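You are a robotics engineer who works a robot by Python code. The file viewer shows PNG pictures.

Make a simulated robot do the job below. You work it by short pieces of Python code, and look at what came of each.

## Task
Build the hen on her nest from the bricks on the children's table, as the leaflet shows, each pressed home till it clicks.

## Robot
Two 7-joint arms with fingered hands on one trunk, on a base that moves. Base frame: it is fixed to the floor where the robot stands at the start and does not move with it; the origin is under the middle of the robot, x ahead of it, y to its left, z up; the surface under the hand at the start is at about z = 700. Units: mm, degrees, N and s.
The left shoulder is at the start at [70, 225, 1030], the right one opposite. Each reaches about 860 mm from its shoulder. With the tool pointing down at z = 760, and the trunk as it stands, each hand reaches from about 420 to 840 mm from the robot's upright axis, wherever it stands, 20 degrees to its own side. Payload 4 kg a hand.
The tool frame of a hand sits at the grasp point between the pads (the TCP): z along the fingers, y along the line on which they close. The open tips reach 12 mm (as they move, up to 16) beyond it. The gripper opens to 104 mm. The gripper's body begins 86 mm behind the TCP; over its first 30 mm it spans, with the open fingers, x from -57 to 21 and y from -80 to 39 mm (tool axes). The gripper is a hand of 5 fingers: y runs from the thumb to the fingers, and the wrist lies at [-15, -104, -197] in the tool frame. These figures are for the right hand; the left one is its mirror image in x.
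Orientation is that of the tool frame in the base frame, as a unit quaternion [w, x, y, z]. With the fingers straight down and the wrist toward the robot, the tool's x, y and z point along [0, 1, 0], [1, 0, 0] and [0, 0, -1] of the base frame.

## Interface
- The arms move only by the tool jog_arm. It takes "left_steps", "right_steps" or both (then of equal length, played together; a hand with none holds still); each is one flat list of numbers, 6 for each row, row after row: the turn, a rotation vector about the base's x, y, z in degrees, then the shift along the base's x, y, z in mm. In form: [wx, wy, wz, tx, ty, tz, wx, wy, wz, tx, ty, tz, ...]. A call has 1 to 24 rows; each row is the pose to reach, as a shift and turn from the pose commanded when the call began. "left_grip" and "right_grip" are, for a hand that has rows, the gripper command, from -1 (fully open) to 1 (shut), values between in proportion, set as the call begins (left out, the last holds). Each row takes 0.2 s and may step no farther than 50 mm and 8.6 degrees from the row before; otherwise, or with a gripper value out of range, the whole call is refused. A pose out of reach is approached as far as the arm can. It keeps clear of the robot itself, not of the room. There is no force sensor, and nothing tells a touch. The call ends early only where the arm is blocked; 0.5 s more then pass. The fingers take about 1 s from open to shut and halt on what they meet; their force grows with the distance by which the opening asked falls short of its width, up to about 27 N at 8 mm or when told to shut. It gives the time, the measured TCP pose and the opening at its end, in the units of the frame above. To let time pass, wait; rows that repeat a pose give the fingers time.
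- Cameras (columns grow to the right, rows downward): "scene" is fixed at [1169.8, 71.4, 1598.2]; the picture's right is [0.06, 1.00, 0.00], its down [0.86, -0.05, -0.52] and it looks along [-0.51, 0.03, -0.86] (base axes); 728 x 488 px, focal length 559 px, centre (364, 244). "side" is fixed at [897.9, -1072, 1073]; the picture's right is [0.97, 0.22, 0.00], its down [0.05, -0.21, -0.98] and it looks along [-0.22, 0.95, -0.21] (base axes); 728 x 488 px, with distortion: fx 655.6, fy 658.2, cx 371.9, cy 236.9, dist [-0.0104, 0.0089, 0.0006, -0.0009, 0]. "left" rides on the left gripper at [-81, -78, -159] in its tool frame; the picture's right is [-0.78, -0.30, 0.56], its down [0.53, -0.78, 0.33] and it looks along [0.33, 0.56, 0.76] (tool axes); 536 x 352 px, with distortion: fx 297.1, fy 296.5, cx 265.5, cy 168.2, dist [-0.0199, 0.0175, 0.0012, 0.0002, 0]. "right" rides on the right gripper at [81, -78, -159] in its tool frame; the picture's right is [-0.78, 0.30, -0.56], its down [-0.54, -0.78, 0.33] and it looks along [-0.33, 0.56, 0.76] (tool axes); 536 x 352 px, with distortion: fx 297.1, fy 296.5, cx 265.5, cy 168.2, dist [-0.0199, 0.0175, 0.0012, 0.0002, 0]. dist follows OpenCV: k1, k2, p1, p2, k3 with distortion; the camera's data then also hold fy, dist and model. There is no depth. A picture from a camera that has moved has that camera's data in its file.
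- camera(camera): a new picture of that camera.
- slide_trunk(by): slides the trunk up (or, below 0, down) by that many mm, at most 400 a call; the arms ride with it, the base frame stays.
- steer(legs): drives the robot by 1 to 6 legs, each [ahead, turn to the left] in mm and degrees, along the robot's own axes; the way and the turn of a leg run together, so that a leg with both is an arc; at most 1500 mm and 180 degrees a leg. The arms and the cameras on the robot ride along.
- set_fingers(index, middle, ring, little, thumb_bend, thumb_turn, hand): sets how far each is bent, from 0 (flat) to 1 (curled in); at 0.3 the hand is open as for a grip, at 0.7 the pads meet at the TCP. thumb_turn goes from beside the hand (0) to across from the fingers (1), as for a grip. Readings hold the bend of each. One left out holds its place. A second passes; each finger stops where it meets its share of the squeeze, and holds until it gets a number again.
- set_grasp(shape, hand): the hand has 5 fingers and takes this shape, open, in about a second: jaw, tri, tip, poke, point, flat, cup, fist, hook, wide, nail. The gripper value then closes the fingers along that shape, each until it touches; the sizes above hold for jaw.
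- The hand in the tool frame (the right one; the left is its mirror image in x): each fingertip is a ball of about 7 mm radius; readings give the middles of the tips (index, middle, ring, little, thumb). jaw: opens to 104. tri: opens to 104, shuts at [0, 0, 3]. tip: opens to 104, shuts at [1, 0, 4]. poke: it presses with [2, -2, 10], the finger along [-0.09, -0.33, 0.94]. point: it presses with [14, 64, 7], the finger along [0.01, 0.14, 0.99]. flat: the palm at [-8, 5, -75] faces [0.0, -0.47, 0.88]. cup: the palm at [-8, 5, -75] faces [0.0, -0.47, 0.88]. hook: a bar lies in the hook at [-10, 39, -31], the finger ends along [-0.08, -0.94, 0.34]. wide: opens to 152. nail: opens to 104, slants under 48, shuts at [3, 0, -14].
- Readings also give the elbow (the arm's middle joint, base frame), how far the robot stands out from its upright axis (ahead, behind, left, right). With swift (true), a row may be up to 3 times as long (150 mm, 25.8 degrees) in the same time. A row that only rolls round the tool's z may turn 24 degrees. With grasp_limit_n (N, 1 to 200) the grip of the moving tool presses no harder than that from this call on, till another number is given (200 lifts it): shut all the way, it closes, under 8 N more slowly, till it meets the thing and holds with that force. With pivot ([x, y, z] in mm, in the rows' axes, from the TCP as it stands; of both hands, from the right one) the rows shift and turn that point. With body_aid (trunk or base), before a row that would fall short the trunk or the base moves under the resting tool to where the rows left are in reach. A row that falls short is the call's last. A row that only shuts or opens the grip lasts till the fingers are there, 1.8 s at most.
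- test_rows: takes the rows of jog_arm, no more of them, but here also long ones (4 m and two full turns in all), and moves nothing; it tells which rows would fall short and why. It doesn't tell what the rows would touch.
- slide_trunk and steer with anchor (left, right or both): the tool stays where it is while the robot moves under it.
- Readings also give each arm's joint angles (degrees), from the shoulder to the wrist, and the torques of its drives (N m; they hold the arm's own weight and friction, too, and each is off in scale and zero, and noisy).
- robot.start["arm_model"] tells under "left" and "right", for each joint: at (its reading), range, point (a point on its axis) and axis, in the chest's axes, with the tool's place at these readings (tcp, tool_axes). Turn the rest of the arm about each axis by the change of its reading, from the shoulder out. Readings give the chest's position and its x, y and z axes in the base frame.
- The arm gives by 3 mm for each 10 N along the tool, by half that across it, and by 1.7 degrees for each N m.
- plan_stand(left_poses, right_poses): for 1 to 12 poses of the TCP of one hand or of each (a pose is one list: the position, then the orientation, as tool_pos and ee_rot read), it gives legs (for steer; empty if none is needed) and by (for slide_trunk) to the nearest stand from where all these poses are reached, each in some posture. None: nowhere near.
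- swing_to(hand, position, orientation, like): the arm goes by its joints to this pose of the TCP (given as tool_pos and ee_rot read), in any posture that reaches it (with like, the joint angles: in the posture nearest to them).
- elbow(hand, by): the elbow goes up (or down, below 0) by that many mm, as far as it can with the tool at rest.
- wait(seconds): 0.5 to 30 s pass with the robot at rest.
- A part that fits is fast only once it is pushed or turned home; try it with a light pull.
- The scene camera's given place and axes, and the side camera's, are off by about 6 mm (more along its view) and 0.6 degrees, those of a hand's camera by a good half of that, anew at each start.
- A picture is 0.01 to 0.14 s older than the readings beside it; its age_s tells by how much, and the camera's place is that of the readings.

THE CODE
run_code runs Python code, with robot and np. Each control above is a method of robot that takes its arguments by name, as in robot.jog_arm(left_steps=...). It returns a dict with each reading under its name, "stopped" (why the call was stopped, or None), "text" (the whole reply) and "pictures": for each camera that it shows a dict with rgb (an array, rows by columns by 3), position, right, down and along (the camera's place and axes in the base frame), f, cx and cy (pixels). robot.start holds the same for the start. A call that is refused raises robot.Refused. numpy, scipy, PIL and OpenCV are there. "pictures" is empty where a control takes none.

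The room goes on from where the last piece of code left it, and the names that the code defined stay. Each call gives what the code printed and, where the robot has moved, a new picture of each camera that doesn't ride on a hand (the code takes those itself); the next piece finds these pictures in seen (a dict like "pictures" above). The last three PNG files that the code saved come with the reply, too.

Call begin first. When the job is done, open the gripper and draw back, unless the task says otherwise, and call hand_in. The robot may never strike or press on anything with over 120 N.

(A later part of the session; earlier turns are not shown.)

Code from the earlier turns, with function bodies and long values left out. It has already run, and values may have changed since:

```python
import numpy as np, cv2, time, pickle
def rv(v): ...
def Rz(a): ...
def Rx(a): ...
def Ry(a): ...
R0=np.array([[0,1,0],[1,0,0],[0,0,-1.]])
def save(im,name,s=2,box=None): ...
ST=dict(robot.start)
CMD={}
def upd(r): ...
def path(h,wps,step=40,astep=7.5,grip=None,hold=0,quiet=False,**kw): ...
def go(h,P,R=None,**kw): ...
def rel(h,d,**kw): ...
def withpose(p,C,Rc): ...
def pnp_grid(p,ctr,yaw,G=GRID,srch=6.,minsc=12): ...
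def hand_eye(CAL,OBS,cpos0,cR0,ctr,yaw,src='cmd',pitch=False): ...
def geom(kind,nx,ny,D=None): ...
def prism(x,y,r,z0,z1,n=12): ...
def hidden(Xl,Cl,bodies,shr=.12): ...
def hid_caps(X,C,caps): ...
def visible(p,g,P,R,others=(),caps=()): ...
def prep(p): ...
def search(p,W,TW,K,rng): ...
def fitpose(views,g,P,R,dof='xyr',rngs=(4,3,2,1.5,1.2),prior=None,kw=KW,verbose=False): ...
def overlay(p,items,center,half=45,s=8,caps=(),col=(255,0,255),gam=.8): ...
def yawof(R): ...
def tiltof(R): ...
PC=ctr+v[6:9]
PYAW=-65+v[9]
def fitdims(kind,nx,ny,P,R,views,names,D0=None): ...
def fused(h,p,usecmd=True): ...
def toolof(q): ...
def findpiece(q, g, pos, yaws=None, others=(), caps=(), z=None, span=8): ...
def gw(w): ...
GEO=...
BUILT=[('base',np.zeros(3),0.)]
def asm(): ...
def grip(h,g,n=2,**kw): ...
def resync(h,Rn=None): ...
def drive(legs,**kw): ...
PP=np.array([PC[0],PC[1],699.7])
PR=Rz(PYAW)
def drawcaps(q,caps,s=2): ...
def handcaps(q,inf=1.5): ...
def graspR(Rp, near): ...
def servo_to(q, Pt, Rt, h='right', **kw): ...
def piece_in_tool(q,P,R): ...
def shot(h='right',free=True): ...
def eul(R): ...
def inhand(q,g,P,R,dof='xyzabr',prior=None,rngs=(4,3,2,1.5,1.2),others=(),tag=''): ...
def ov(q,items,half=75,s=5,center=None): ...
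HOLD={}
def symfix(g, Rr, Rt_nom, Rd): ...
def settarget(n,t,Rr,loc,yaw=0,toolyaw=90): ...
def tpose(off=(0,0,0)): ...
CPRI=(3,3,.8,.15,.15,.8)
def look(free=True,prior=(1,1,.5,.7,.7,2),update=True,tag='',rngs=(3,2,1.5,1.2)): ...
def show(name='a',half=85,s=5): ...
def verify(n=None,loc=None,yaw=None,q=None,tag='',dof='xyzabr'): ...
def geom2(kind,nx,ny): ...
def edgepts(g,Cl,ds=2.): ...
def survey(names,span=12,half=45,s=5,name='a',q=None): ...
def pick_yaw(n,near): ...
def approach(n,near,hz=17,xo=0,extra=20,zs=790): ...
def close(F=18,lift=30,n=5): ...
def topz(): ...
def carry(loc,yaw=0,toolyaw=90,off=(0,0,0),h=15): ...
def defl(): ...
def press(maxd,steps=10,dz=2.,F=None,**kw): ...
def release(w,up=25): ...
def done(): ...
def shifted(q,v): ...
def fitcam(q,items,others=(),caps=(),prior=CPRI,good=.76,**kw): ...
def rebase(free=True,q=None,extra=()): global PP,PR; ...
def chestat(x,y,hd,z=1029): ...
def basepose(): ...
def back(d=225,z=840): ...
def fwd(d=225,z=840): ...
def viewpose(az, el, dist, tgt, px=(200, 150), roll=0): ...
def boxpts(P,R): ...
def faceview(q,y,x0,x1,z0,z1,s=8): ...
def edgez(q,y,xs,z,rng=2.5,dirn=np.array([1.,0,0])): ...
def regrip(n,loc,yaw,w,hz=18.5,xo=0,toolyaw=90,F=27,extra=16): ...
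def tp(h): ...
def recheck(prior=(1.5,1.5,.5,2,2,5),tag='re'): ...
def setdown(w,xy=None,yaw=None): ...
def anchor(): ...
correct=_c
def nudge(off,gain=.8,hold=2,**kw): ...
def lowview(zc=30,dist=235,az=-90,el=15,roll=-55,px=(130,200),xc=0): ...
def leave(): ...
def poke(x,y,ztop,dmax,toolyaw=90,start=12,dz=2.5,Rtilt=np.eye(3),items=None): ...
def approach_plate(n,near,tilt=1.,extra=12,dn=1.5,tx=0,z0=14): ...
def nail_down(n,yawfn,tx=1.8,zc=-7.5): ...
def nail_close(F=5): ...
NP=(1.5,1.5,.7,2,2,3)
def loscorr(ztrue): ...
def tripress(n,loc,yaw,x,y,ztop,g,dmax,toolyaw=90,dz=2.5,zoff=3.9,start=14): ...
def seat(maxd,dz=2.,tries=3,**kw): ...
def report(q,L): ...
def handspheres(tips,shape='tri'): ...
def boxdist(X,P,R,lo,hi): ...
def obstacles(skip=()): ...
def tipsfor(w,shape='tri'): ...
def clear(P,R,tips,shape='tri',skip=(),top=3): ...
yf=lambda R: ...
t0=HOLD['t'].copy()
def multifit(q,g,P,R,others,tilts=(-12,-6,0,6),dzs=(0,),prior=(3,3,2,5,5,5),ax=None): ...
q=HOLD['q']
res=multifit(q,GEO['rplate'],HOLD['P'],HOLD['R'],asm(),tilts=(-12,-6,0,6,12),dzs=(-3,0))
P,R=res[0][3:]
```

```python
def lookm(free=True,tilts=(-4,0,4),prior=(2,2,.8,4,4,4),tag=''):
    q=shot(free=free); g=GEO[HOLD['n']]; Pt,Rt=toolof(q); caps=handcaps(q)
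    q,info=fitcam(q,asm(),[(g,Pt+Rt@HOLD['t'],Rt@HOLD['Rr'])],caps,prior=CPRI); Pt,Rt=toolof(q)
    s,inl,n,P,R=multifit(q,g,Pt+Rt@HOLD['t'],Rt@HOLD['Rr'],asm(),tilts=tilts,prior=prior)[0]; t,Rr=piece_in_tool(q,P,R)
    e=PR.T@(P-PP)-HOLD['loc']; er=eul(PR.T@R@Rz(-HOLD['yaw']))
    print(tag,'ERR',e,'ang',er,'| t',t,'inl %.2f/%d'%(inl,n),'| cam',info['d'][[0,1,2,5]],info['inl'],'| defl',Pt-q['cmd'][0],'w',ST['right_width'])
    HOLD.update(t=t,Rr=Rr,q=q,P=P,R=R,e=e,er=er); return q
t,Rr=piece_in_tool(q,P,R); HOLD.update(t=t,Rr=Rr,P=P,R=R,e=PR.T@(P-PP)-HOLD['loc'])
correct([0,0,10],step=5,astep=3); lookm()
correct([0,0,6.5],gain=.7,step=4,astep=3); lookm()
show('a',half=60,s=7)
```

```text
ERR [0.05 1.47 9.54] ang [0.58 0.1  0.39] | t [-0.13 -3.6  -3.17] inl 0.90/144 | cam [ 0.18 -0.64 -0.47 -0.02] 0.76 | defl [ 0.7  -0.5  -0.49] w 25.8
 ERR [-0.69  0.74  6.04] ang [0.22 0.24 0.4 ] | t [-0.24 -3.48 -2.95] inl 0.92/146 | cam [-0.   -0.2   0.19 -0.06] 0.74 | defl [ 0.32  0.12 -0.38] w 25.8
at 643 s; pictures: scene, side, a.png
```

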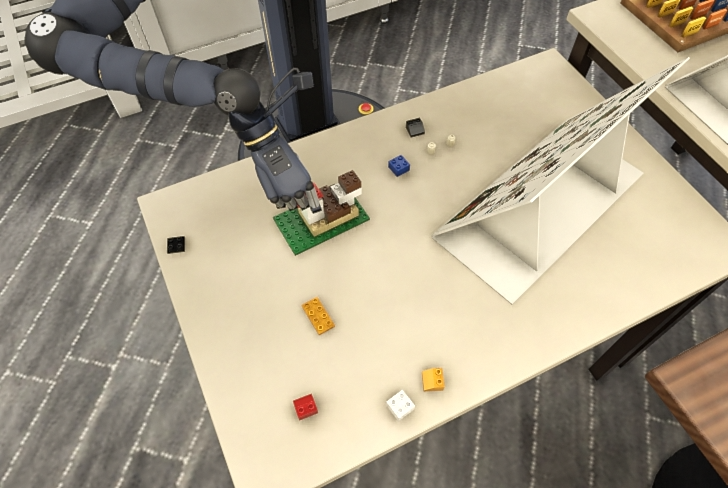

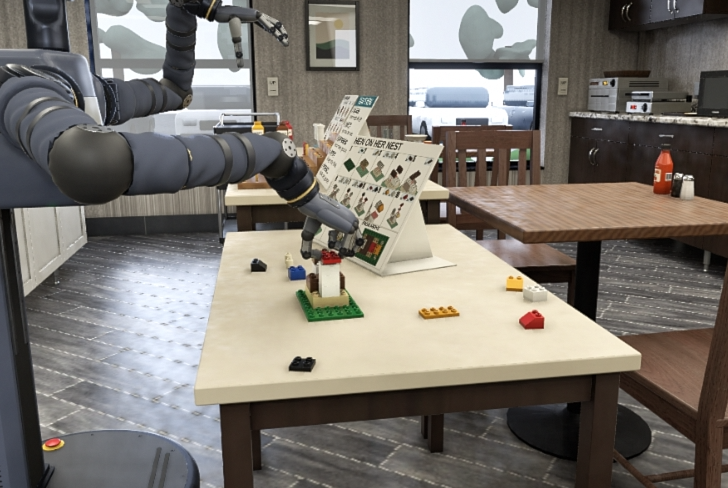

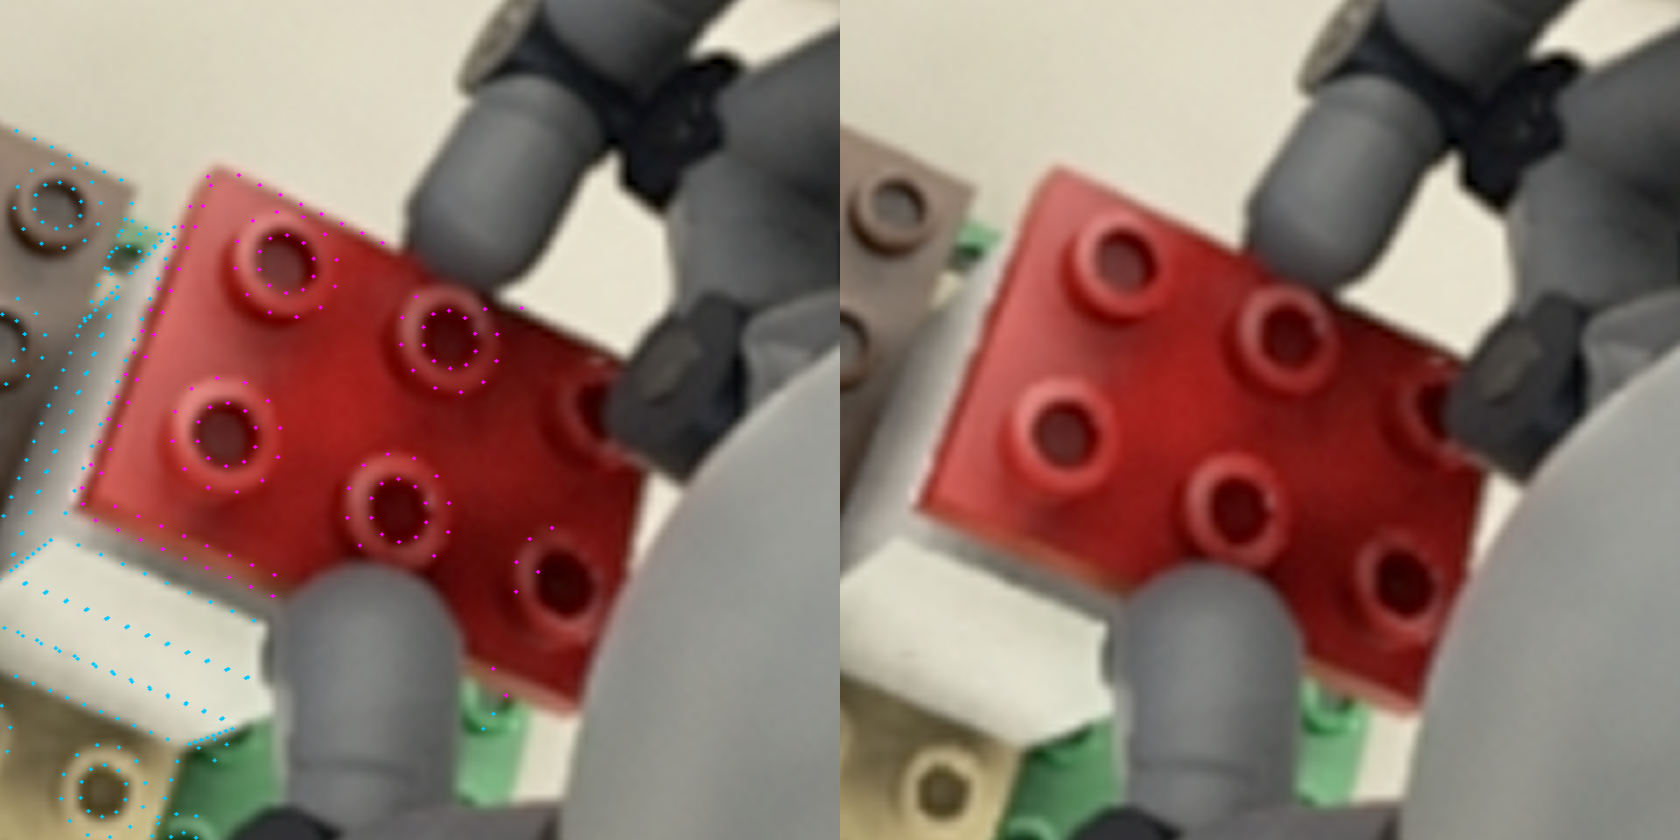

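```python
def nud(off,gain=.8,free=False,**kw):
    d=(np.array(off,float)-HOLD['e']); d[:2]*=gain; rel('right',PR@d,quiet=True,hold=2); lookm(free=free,tag='nu',**kw)
nud([0.1,.3,5.5],tilts=(0,))
print(loscorr(HOLD['e'][2]+1))
for k in range(3):
    e=HOLD['e']; nud([0.1,.3,e[2]-1.],gain=.6,tilts=(0,))
show('a',half=60,s=7)
```

```text
nu ERR [0.2 0.4 5.9] ang [0.23 0.93 0.51] | t [-0.16 -3.5  -2.84] inl 0.90/147 | cam [ 0.69  0.01 -0.17 -0.2 ] 0.73 | defl [ 0.51 -0.19  0.11] w 25.8
[-0.11  0.01  6.9 ]
nu ERR [0.23 0.54 4.64] ang [0.2  1.02 0.51] | t [-0.14 -3.51 -2.83] inl 0.90/147 | cam [ 0.1  -0.61 -0.44 -0.04] 0.75 | defl [ 0.75 -0.19 -0.14] w 25.8
nu ERR [-0.27 -0.15  4.31] ang [0.41 0.81 0.58] | t [-0.25 -3.37 -2.69] inl 0.90/144 | cam [ 0.47  0.23 -0.58 -0.09] 0.74 | defl [-0.08 -0.05  0.7 ] w 25.8
nu ERR [0.29 0.22 2.74] ang [0.31 1.18 0.44] | t [-0.15 -3.41 -2.7 ] inl 0.92/142 | cam [0.05 0.57 0.61 0.11] 0.75 | defl [ 0.23 -0.37  0.09] w 25.8
at 646 s; pictures: scene, side, a.png
```

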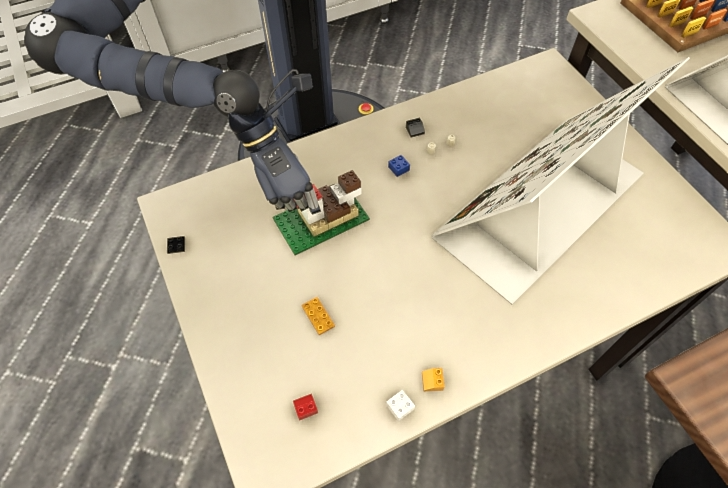

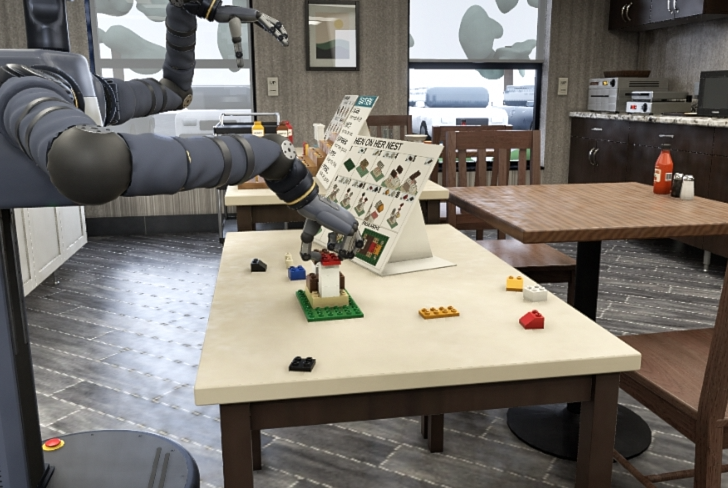

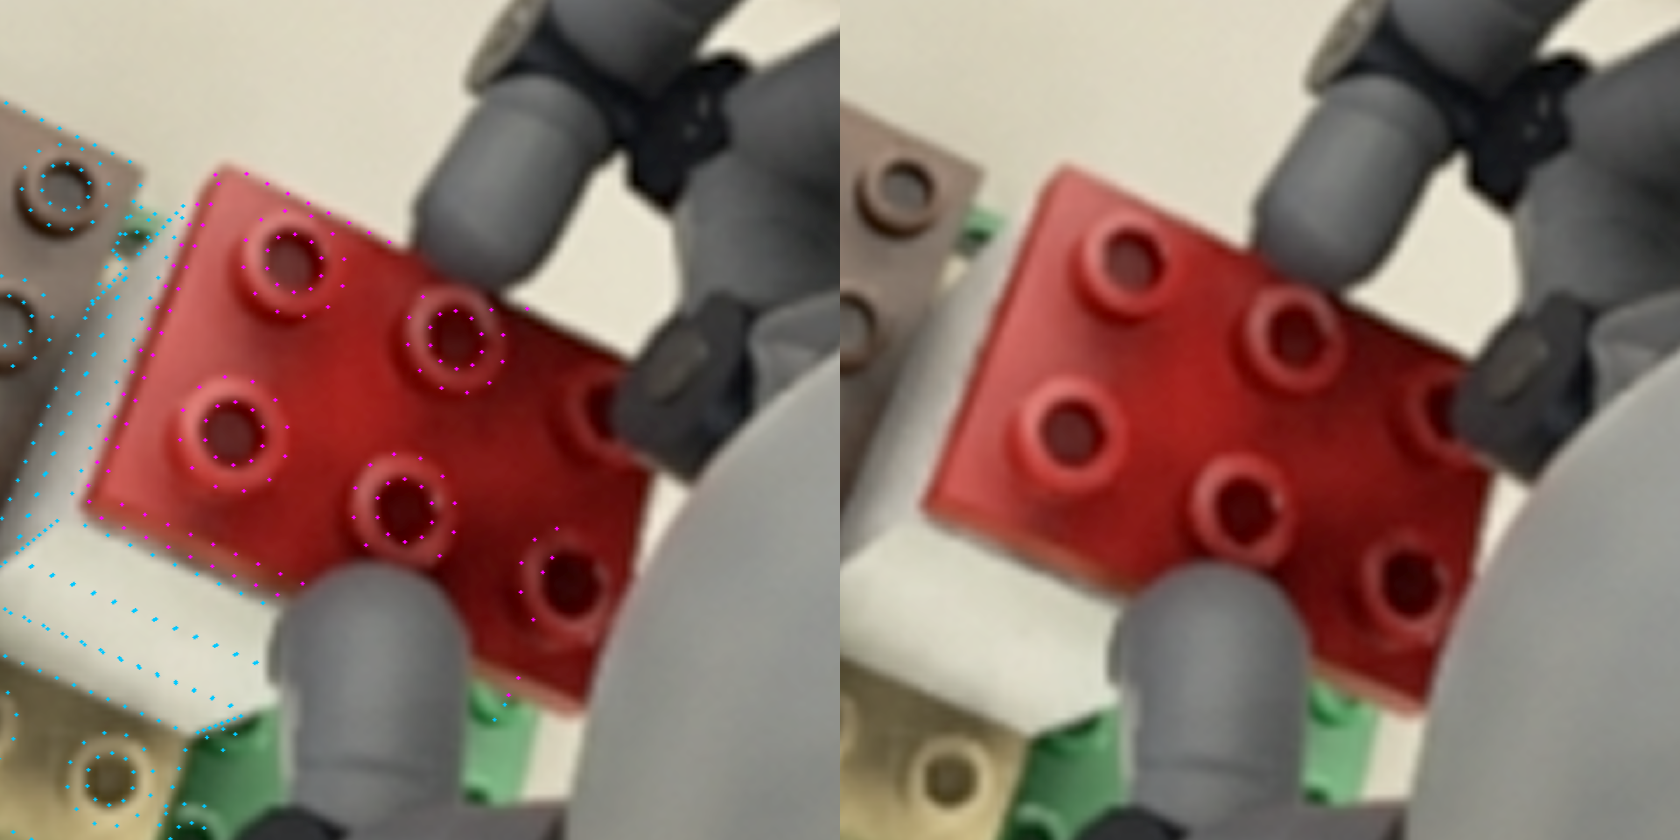

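```python
print(loscorr(4.3))
for k in range(3):
    lc=loscorr(max(4.0,HOLD['e'][2]+1.3)); d=np.array([-.6*lc[0],-.6*lc[1],-.9]); rel('right',PR@d,quiet=True,hold=2); lookm(free=False,tilts=(0,3)); print('   los',loscorr(4.0), HOLD['q']['tips'][[0,4]].ravel())
    if defl()>1.1: break
show('a',half=60,s=7)
```

```text
[-0.19 -0.39  4.3 ]
 ERR [0.39 0.31 2.74] ang [0.57 0.76 0.47] | t [-0.21 -3.35 -2.7 ] inl 0.92/145 | cam [ 0.01  0.24  0.61 -0.01] 0.75 | defl [ 0.1  -0.42  1.  ] w 25.8
   los [ 0.01 -0.18  4.  ] [  3.   16.4 -12.9   0.3 -25.  -15.2]
 ERR [0.37 0.31 2.23] ang [0.36 2.13 0.1 ] | t [-0.13 -3.37 -2.72] inl 0.91/142 | cam [-0.05  0.14  0.57 -0.06] 0.74 | defl [ 0.04 -0.5   1.36] w 25.8
   los [-0.17 -0.37  4.  ] [  3.   16.4 -12.9   0.3 -25.  -15.2]
at 647 s; pictures: scene, side, a.png
```

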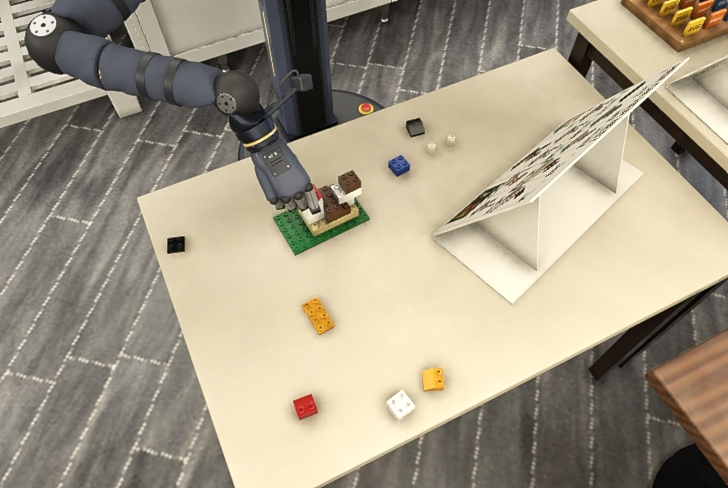

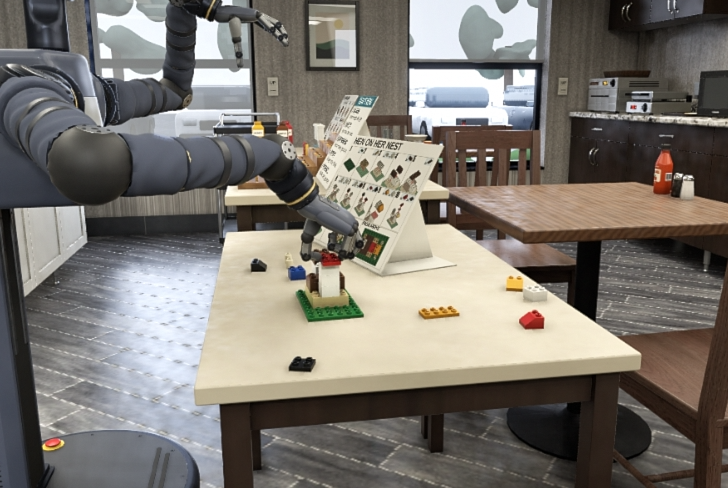

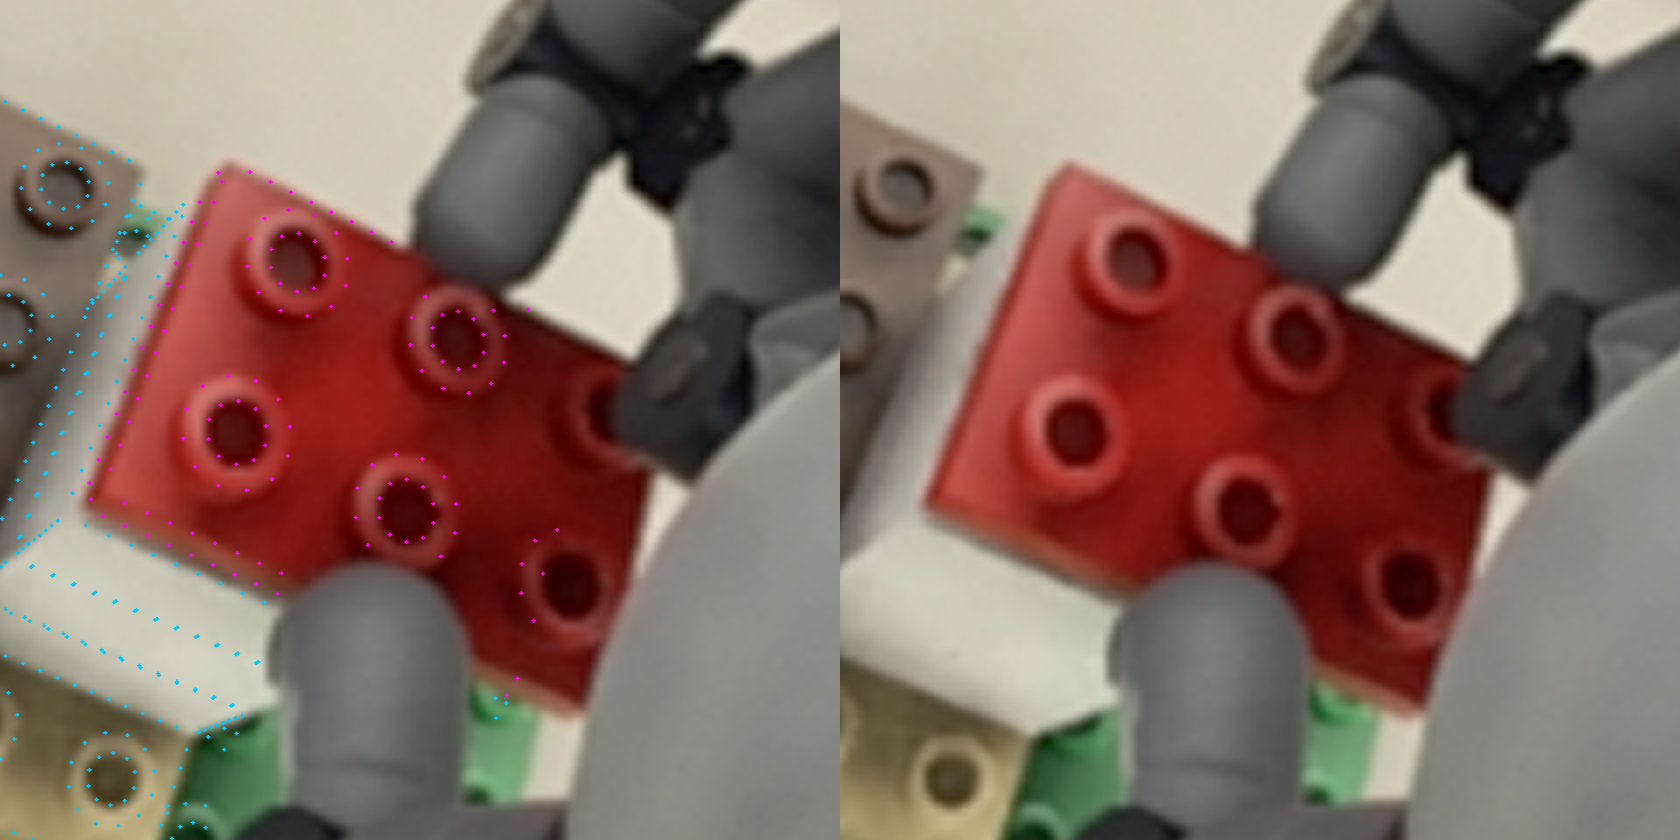

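```python
rel('right',[0,0,.7],quiet=True,hold=1)
r=grip('right',gw(39),n=6); q=shot(free=False); print(r['right_width'],q['tips'][[0,4]].ravel())
rel('right',[0,0,20],step=5,quiet=True)
def lying(n,loc,yaw=0,z=3.9,q=None,name='a'):
    q=q or shot(); g=GEO[n]; caps=handcaps(q); it=(g,PP+PR@(np.array(loc,float)+[0,0,z]),PR@Rz(yaw)); A=[a for a,b in zip(asm(),BUILT) if b[0]!=n]
    q,info=fitcam(q,A,[it],caps,prior=CPRI)
    for dof in('xyr','xyzabr'):
        P,R,i2=fitpose([(q,A,caps)],*it,dof,rngs=(4,3,2,1.5,1.2)); print(dof,PR.T@(P-PP)-loc,eul(PR.T@R@Rz(-yaw)),'inl %.2f'%i2['inl'],info['inl'])
    save(np.hstack([ov(q,[it]+A,half=60,s=7),overlay(q,[],it[1]+[0,0,10],60,7)]),name,1); return q
q=lying('rplate',(24,0,83.2))
```

```text
40.5 [  1.1  26.9 -14.3   0.6 -27.8 -14.4]
xyr [ 0.25 -0.51  3.9 ] [-0.    0.   -0.99] inl 0.76 0.75
xyzabr [-1.42 -2.14  7.29] [-3.15  2.55 -0.45] inl 0.70 0.75
at 651 s; pictures: scene, side, a.png
```

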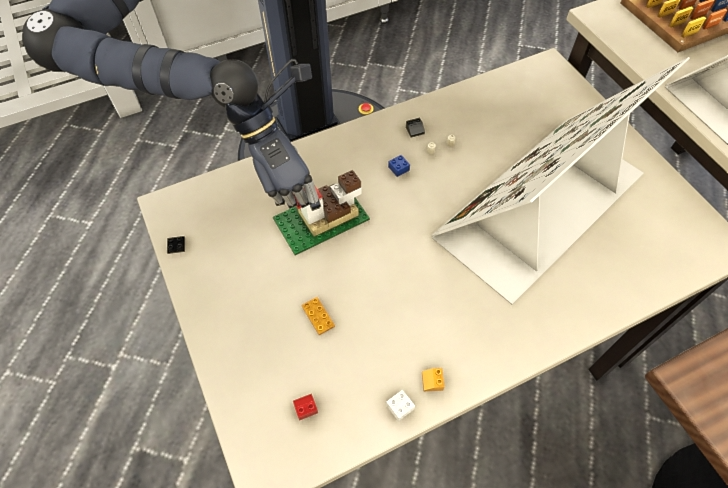

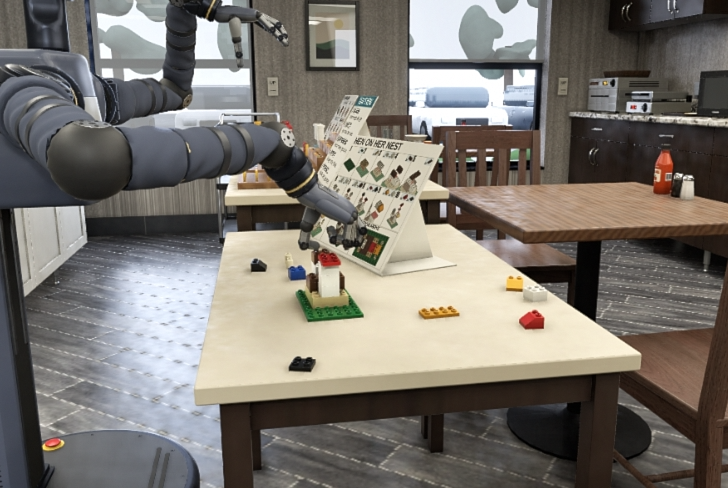

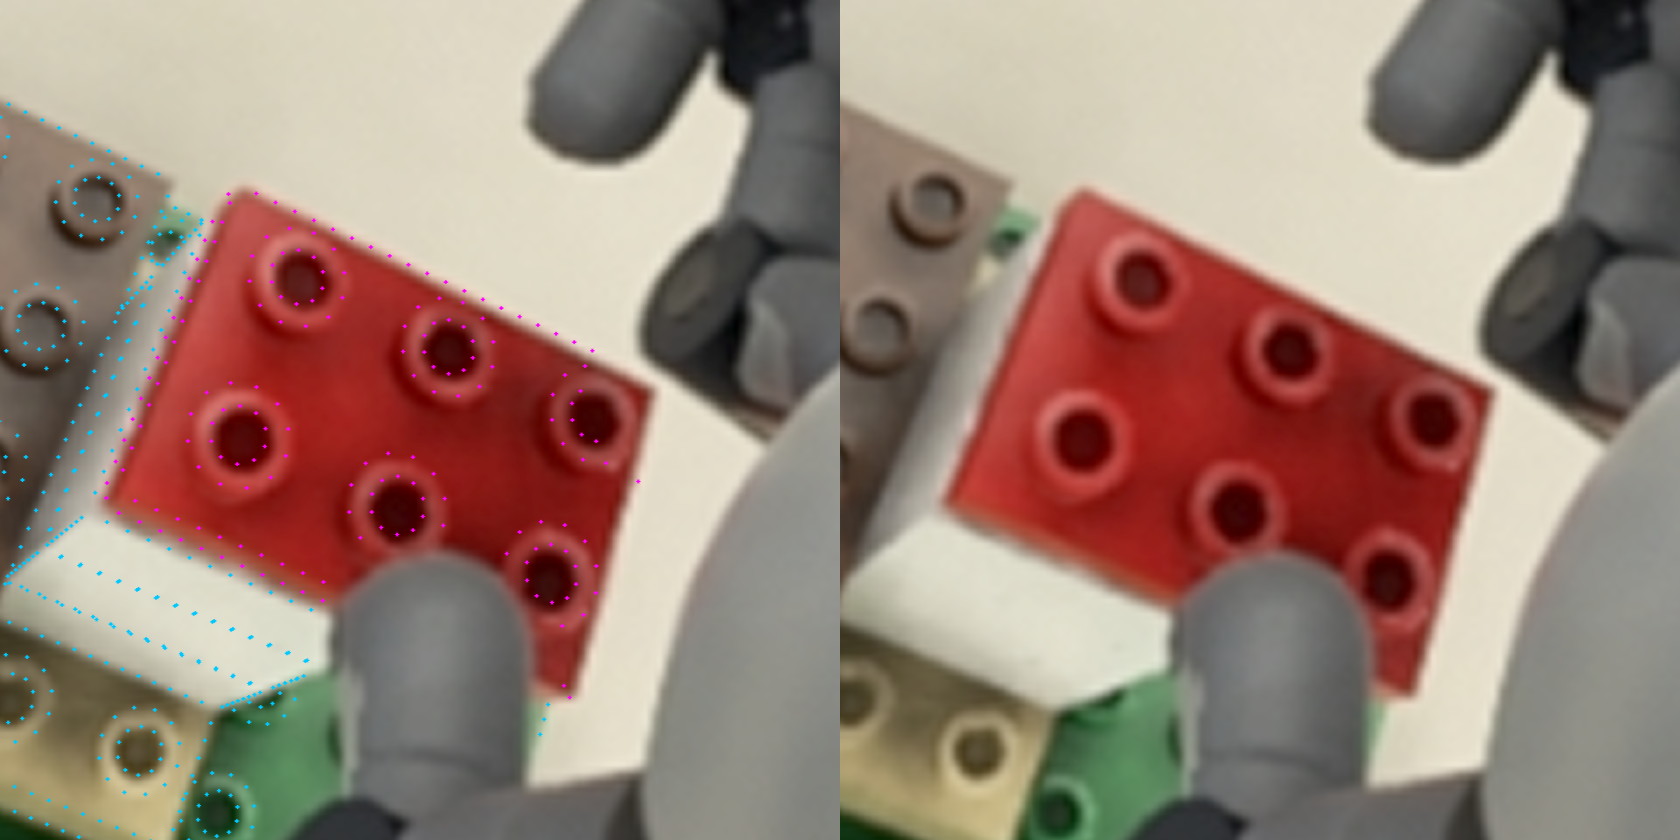

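```python
c=CMD['right'][0]; go('right',[c[0],c[1],845],PR@Rz(90)@R0,step=15,quiet=True)
upd(robot.set_grasp(shape='tri',hand='right'))
rebase(extra=[(GEO['rplate'],PP+PR@[24,0,87.1],PR)])
tripress('rplate',(24,0,83.2),0,15.5,0,93.9,.9,12)
q,it,A=verify('rplate',(24,0,83.2),0); save(np.hstack([ov(q,[it]+A),overlay(q,[],it[1]+[0,0,10],75,5)]),'a',1)
```

```text
plate [563.47  16.04 699.2 ] -63.0 0.79 [ 0.38 -0.12 -0.17  0.19 -0.09  0.01]
cam [ 0.03 -0.34  0.06  0.13 -0.04 -0.04] 0.78 [  8.8   9.7   4.6  -8.8  10.1   4.5   0.4 -11.3   2.6]
tcp [ 0.24 -0.07  4.24] defl 1.1 piece z 3.32 [-1.88 -0.08] 0.74 [  8.    8.7   3.3  -9.6   8.4   4.1   0.4 -11.3   2.6]
tcp [0.18 0.49 3.27] defl 2.6 piece z 3.04 [-4.06 -0.63] 0.82 [  8.    8.7   3.3  -9.6   8.4   4.1   0.4 -11.3   2.6]
tcp [0.23 0.53 2.14] defl 4.0 piece z 2.47 [-7.51  0.21] 0.68 [  9.1   8.7   4.   -9.4   9.5   4.3   0.4 -11.3   2.6]
 rplate 6dof [-5.64 -2.07  5.7 ] [3.37 9.78 4.87] inl 0.62 | z only -0.11 inl 0.51 | cam [-0.3   0.01  0.35  0.04] 0.78
at 662 s; pictures: scene, side, b.png, a.png
```

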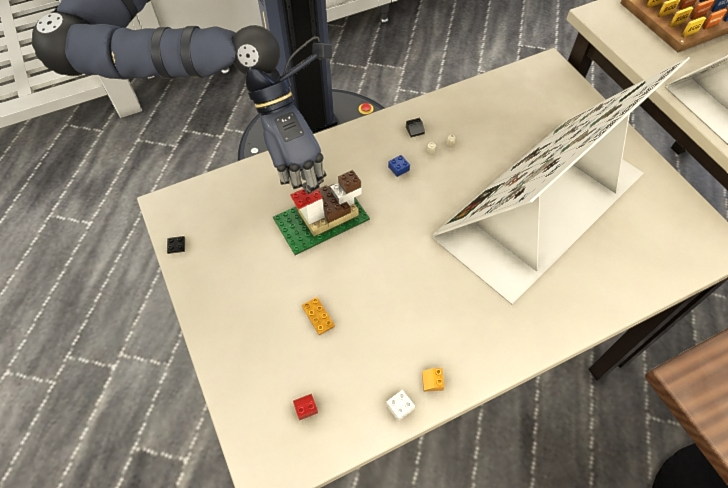

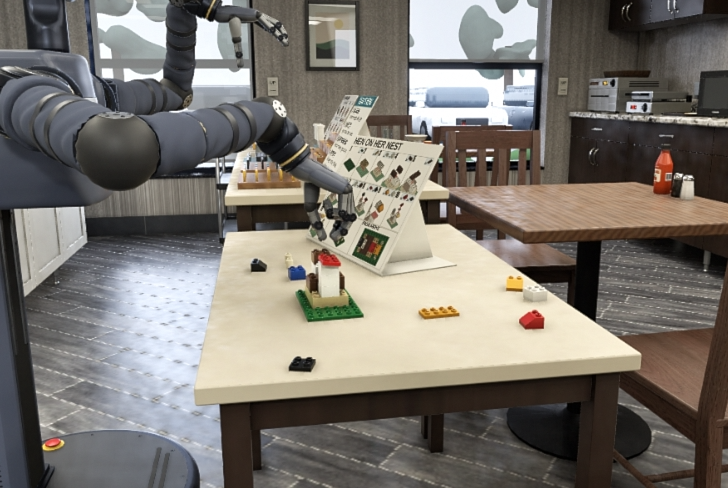

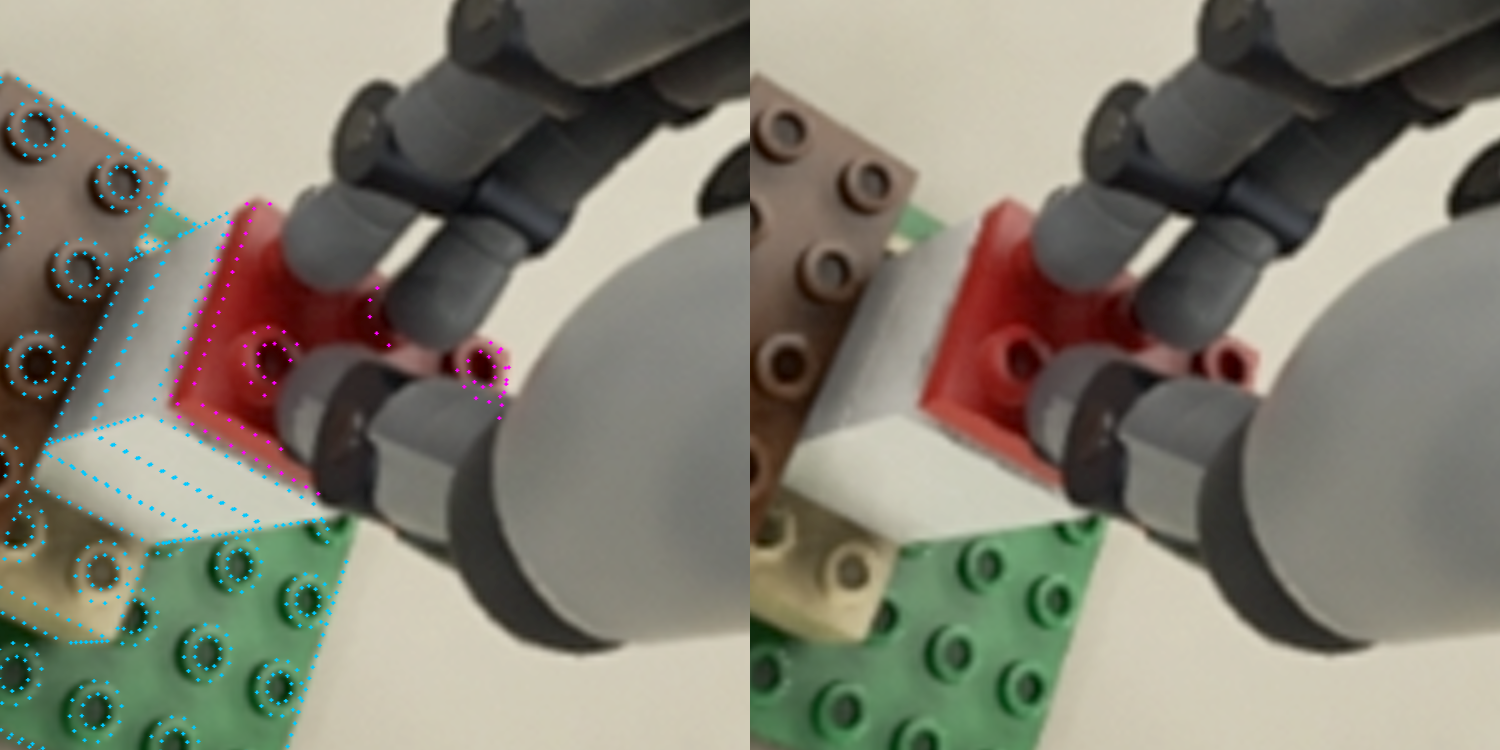

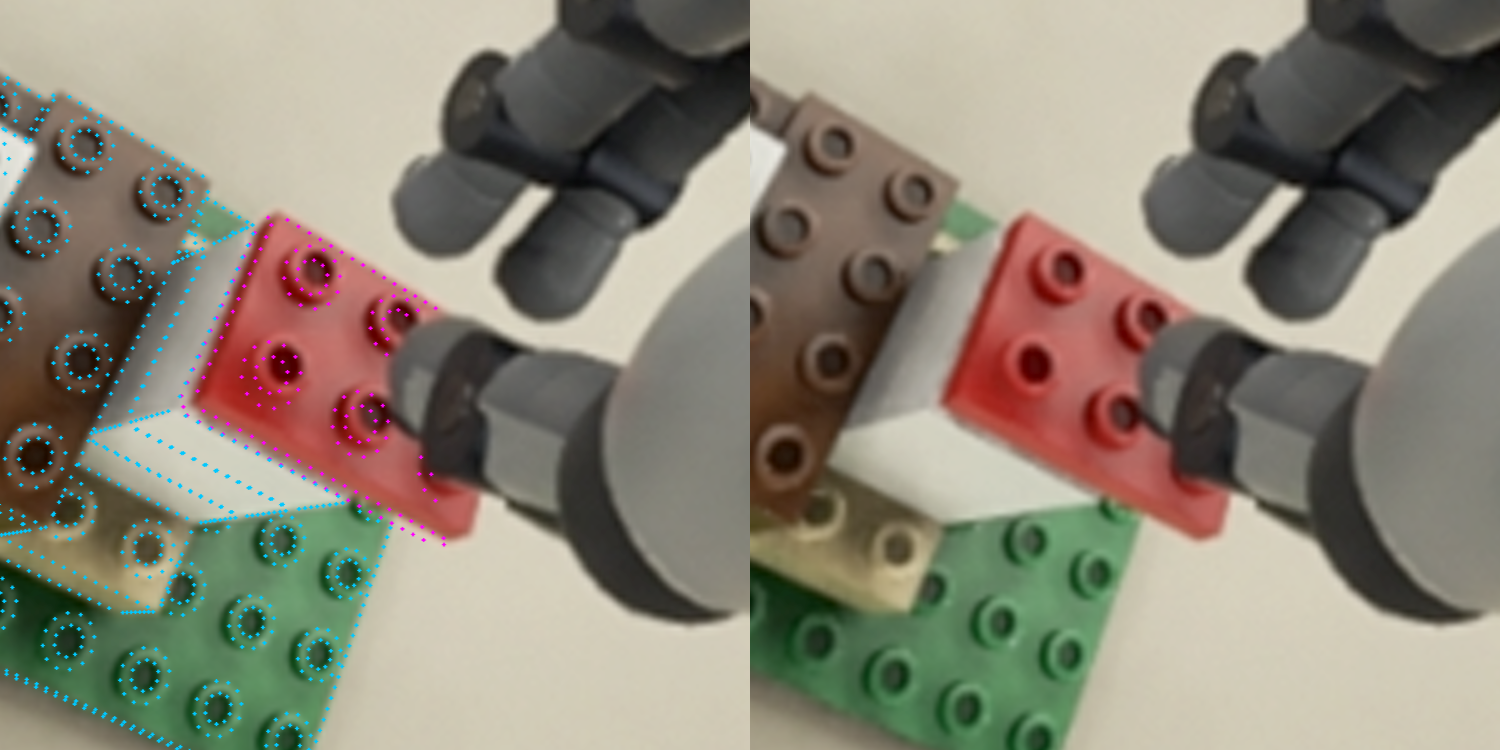

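```python
g=GEO['rplate']; res=multifit(q,g,PP+PR@[24,0,85.7],PR@Rx(-7),asm(),tilts=(-4,0,4),prior=(1,1,1,4,4,2))
for s,i,n,P,R in res: print(round(s,1),round(i,2),n,PR.T@(P-PP)-[24,0,83.2],eul(PR.T@R))
src='''
def tripress(n,loc,yaw,x,y,ztop,g,dmax,toolyaw=90,dz=2.5,zoff=3.9,start=14,tilt=(0,0),init=None,amax=6):
    it=(GEO[n],PP+PR@(np.array(loc,float)+[0,0,zoff]),PR@Rz(yaw)) if init is None else (GEO[n],)+tuple(init); A=[a for a,b in zip(asm(),BUILT) if b[0]!=n]
    Rt=PR@Rx(tilt[0])@Ry(tilt[1])@Rz(toolyaw)@R0; Pt=PP+PR@[x,y,ztop+zoff+11.5+start]; c=CMD['right'][0]
    go('right',[Pt[0],Pt[1],max(c[2],Pt[2])],Rt,quiet=True,grip=g,grasp_limit_n=200,hold=4); go('right',Pt,Rt,step=15,quiet=True)
    q=shot(); q,info=fitcam(q,A,[it],handcaps(q)); print('cam',info['d'],info['inl'],q['tips'][[0,1,4]].ravel())
    servo_to(q,Pt-[0,0,start-4],Rt,step=6,quiet=True,hold=1); q=shot(); q,info=fitcam(q,A,[it],handcaps(q)); servo_to(q,Pt-[0,0,start-2],Rt,step=6,quiet=True,hold=1); top=CMD['right']; P,R=it[1:]
    for k in range(16):
        rel('right',[0,0,-dz],quiet=True); q=shot(free=False); caps=handcaps(q); q,info=fitcam(q,A,[it],caps,good=.7); T,TR_=toolof(q)
        P,R,i2=fitpose([(q,A,caps)],GEO[n],P,R,'zab',prior=(2,3,3),rngs=(3,2,1.3)); it=(GEO[n],P,R)
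        d=T[2]-CMD['right'][0][2]; print('defl %.1f'%d,'piece z %.2f'%((PR.T@(P-PP))[2]-loc[2]),eul(PR.T@R)[:2],'%.2f'%i2['inl'],'tips',np.round(((q['tips'][[0,1,4]]@TR_.T+T-PP)@PR-[0,0,ztop+7]).ravel(),1))
        if d>dmax or np.abs(eul(PR.T@R)[:2]).max()>amax: break
    save(np.hstack([ov(q,[it]+A),overlay(q,[],it[1]+[0,0,10],75,5)]),'b',1)
    path('right',[(top[0]-[0,0,2],None)],step=1.5,quiet=True); go('right',top[0]+[0,0,start+10],step=8,quiet=True)
'''
open('lib21.py','w').write(src); exec(src)
P,R=res[0][3:]
tripress('rplate',(24,0,83.2),0,15.5,0,93.9,.96,12,tilt=(7,0),init=(P,R),amax=11)
q,it,A=verify('rplate',(24,0,83.2),0); save(np.hstack([ov(q,[it]+A),overlay(q,[],it[1]+[0,0,10],75,5)]),'a',1)
```

```text
78.5 0.86 152 [ 0.18 -0.09  1.87] [-8.05 -0.37  0.1 ]
79.5 0.86 155 [ 0.33 -0.07  1.86] [-8.11 -0.94 -0.02]
77.9 0.83 152 [-0.04 -0.14  1.95] [-7.94  0.34  0.26]
cam [ 0.29 -0.79  0.08  0.11 -0.02  0.03] 0.79 [ 8.3  8.8  4.7 -8.1  7.3  3.5  0.1 -9.3  3.2]
defl 0.1 piece z 2.94 [-8.46 -1.54] 0.81 tips [  6.5   8.    4.   22.9   6.4   4.9  14.8 -10.1   3.3]
defl 1.7 piece z 2.31 [-8.46 -0.17] 0.81 tips [  6.    7.7   3.1  22.4   6.2   4.   14.3 -10.4   2.4]
defl 3.7 piece z 2.04 [-5.57 -1.51] 0.79 tips [ 5.7  7.6  2.7 22.1  6.1  3.6 13.7 -9.9  1.3]
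defl 5.2 piece z 1.61 [-3.97 -1.24] 0.79 tips [  5.6   8.5   1.7  22.5   6.2   3.1  13.6 -10.1   0.9]
defl 7.2 piece z 1.68 [-4.71 -2.08] 0.72 tips [  5.3   2.6   2.6  22.5   2.4   3.9  12.7 -10.4   2.3]
defl 9.0 piece z 1.03 [-2.19 -2.23] 0.61 tips [  5.5   3.3   1.3  22.4   2.8   3.1  13.9 -10.8   1.1]
defl 10.5 piece z 0.20 [-0.94 -1.85] 0.60 tips [  4.9   3.    2.3  22.5   3.1   2.2  14.  -10.5   0.1]
defl 13.0 piece z 0.06 [ 0.01 -0.21] 0.71 tips [  5.3   1.6   2.1  23.6   1.8   1.8  14.2 -10.3   0.1]
 rplate 6dof [-5.46 -5.49  9.18] [1.39 1.19 0.74] inl 0.60 | z only 0.11 inl 0.70 | cam [-5.99 -2.04  0.15 -2.08] 0.79
at 674 s; pictures: scene, side, b.png, a.png
```

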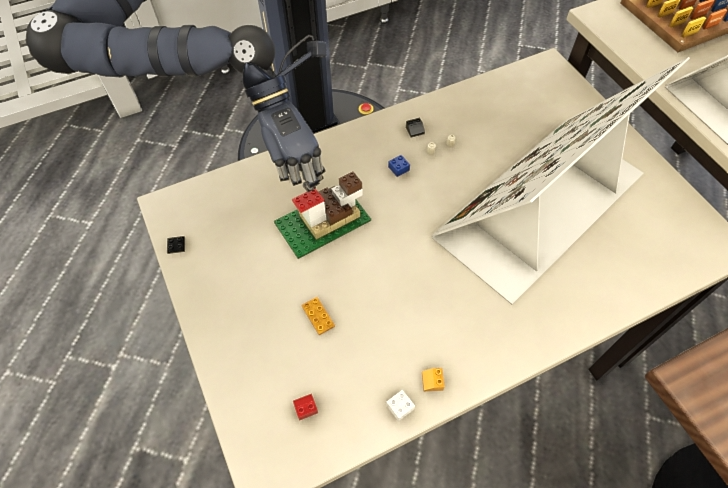

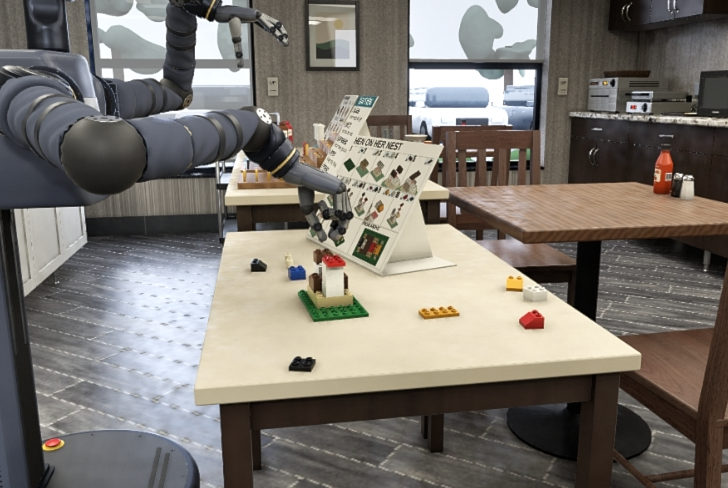

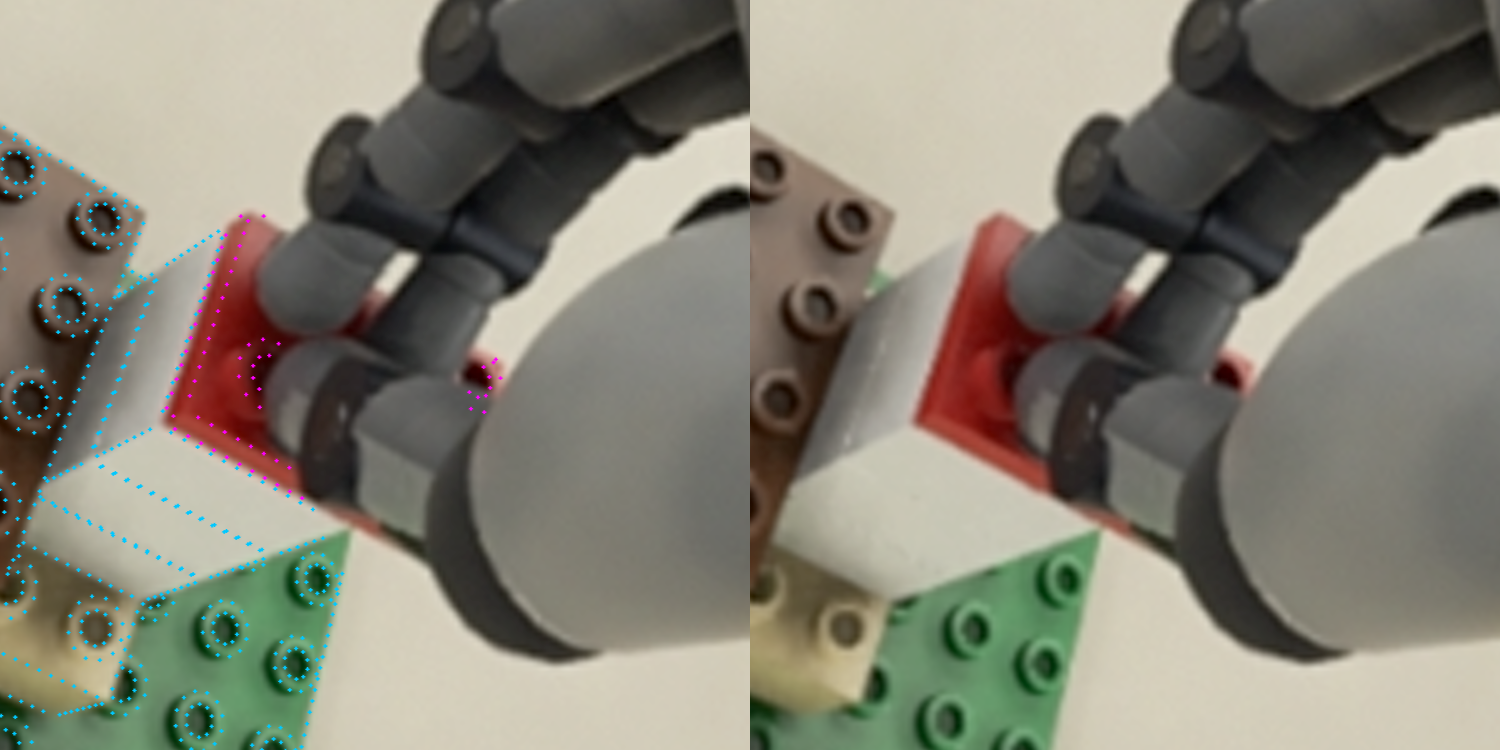

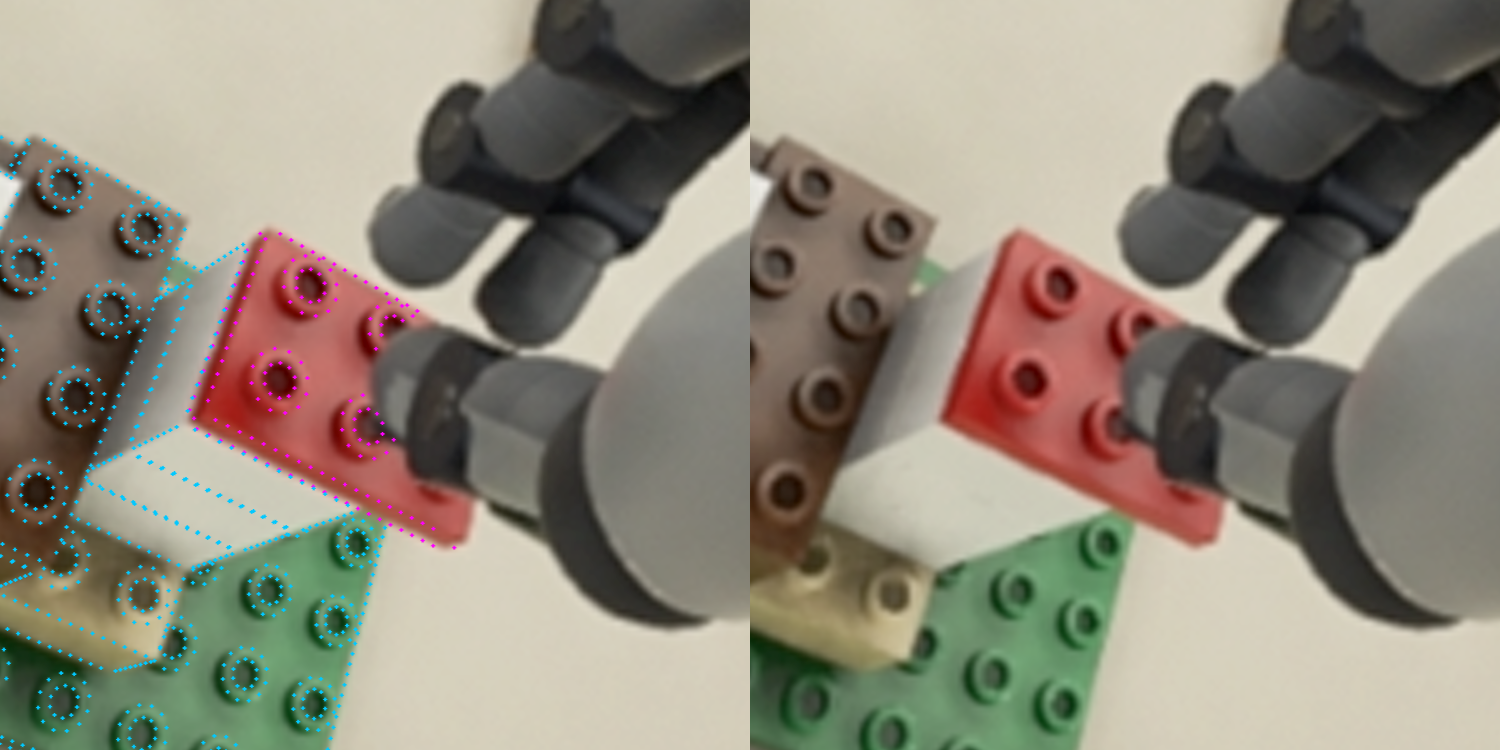

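```python
HOLD.update(n='rplate',loc=np.array([24,0,83.2]),yaw=0); done()
rebase(); rebase(); print(PC,PYAW)
Pv,Rv=viewpose(-90,15,245,[0,0,60],(130,200),-55)
print(Pv,clear(Pv,Rv,tipsfor(5),top=4))
c=CMD['right'][0]; go('right',[c[0],c[1],860],quiet=True)
q=lowview(zc=60,xc=0,dist=245)
im=faceview(q,-16,-95,70,0,115,s=8); save(im,'a',1)
report(q,[('rplate bot',-15.85,2,30,83.2),('rplate bot2',-15.85,34,46,83.2),('rplate top',-15.85,2,46,89.6),('b22 bot',-15.85,-78,-50,64)])
```

```text
plate [568.81  18.19 699.2 ] -60.88 0.79 [-5.9  -2.14  0.22  0.22  0.01 -2.12]
plate [568.71  18.25 699.2 ] -60.86 0.79 [ 0.1  -0.06  0.28  0.22 -0.01 -0.02]
[557.2   21.39 710.55] -64.49066258705365
[552.4  -61.43 828.52] [(41.8, 'rplate', 'f0'), (50.7, 'wC', 'f0'), (66.5, 'wB', 'f0'), (81.4, 'w24', 'thumb')]
{'n': 1821, 'inl': 0.65, 'd': array([ 0.45, -0.47, -0.17,  0.17,  0.08,  0.32]), 'sd': array([0.14, 0.1 , 0.08, 0.04, 0.06, 0.07])}
rplate bot med 0.60 [0.6 0.5 0.6 0.6 0.6 0.7 0.6 0.7 0.7 0.7 0.8] 92
rplate bot2 med -0.75 [ 0.8 -0.7 -0.7 -0.7 -0.7 -0.8 -0.8 -0.8 -0.8 -0.8 -0.8] 126
rplate top med -0.07 [-0.1  1.  -0.2 -0.1 -0.1 -0.2  0.   0.1  1.1 -0.1  0.1] 64
b22 bot med 0.25 [0.2 0.2 0.2 0.2 0.2 0.2 0.4 0.3 0.5 0.3 0.5] 108
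at 679 s; pictures: scene, side, a.png
```

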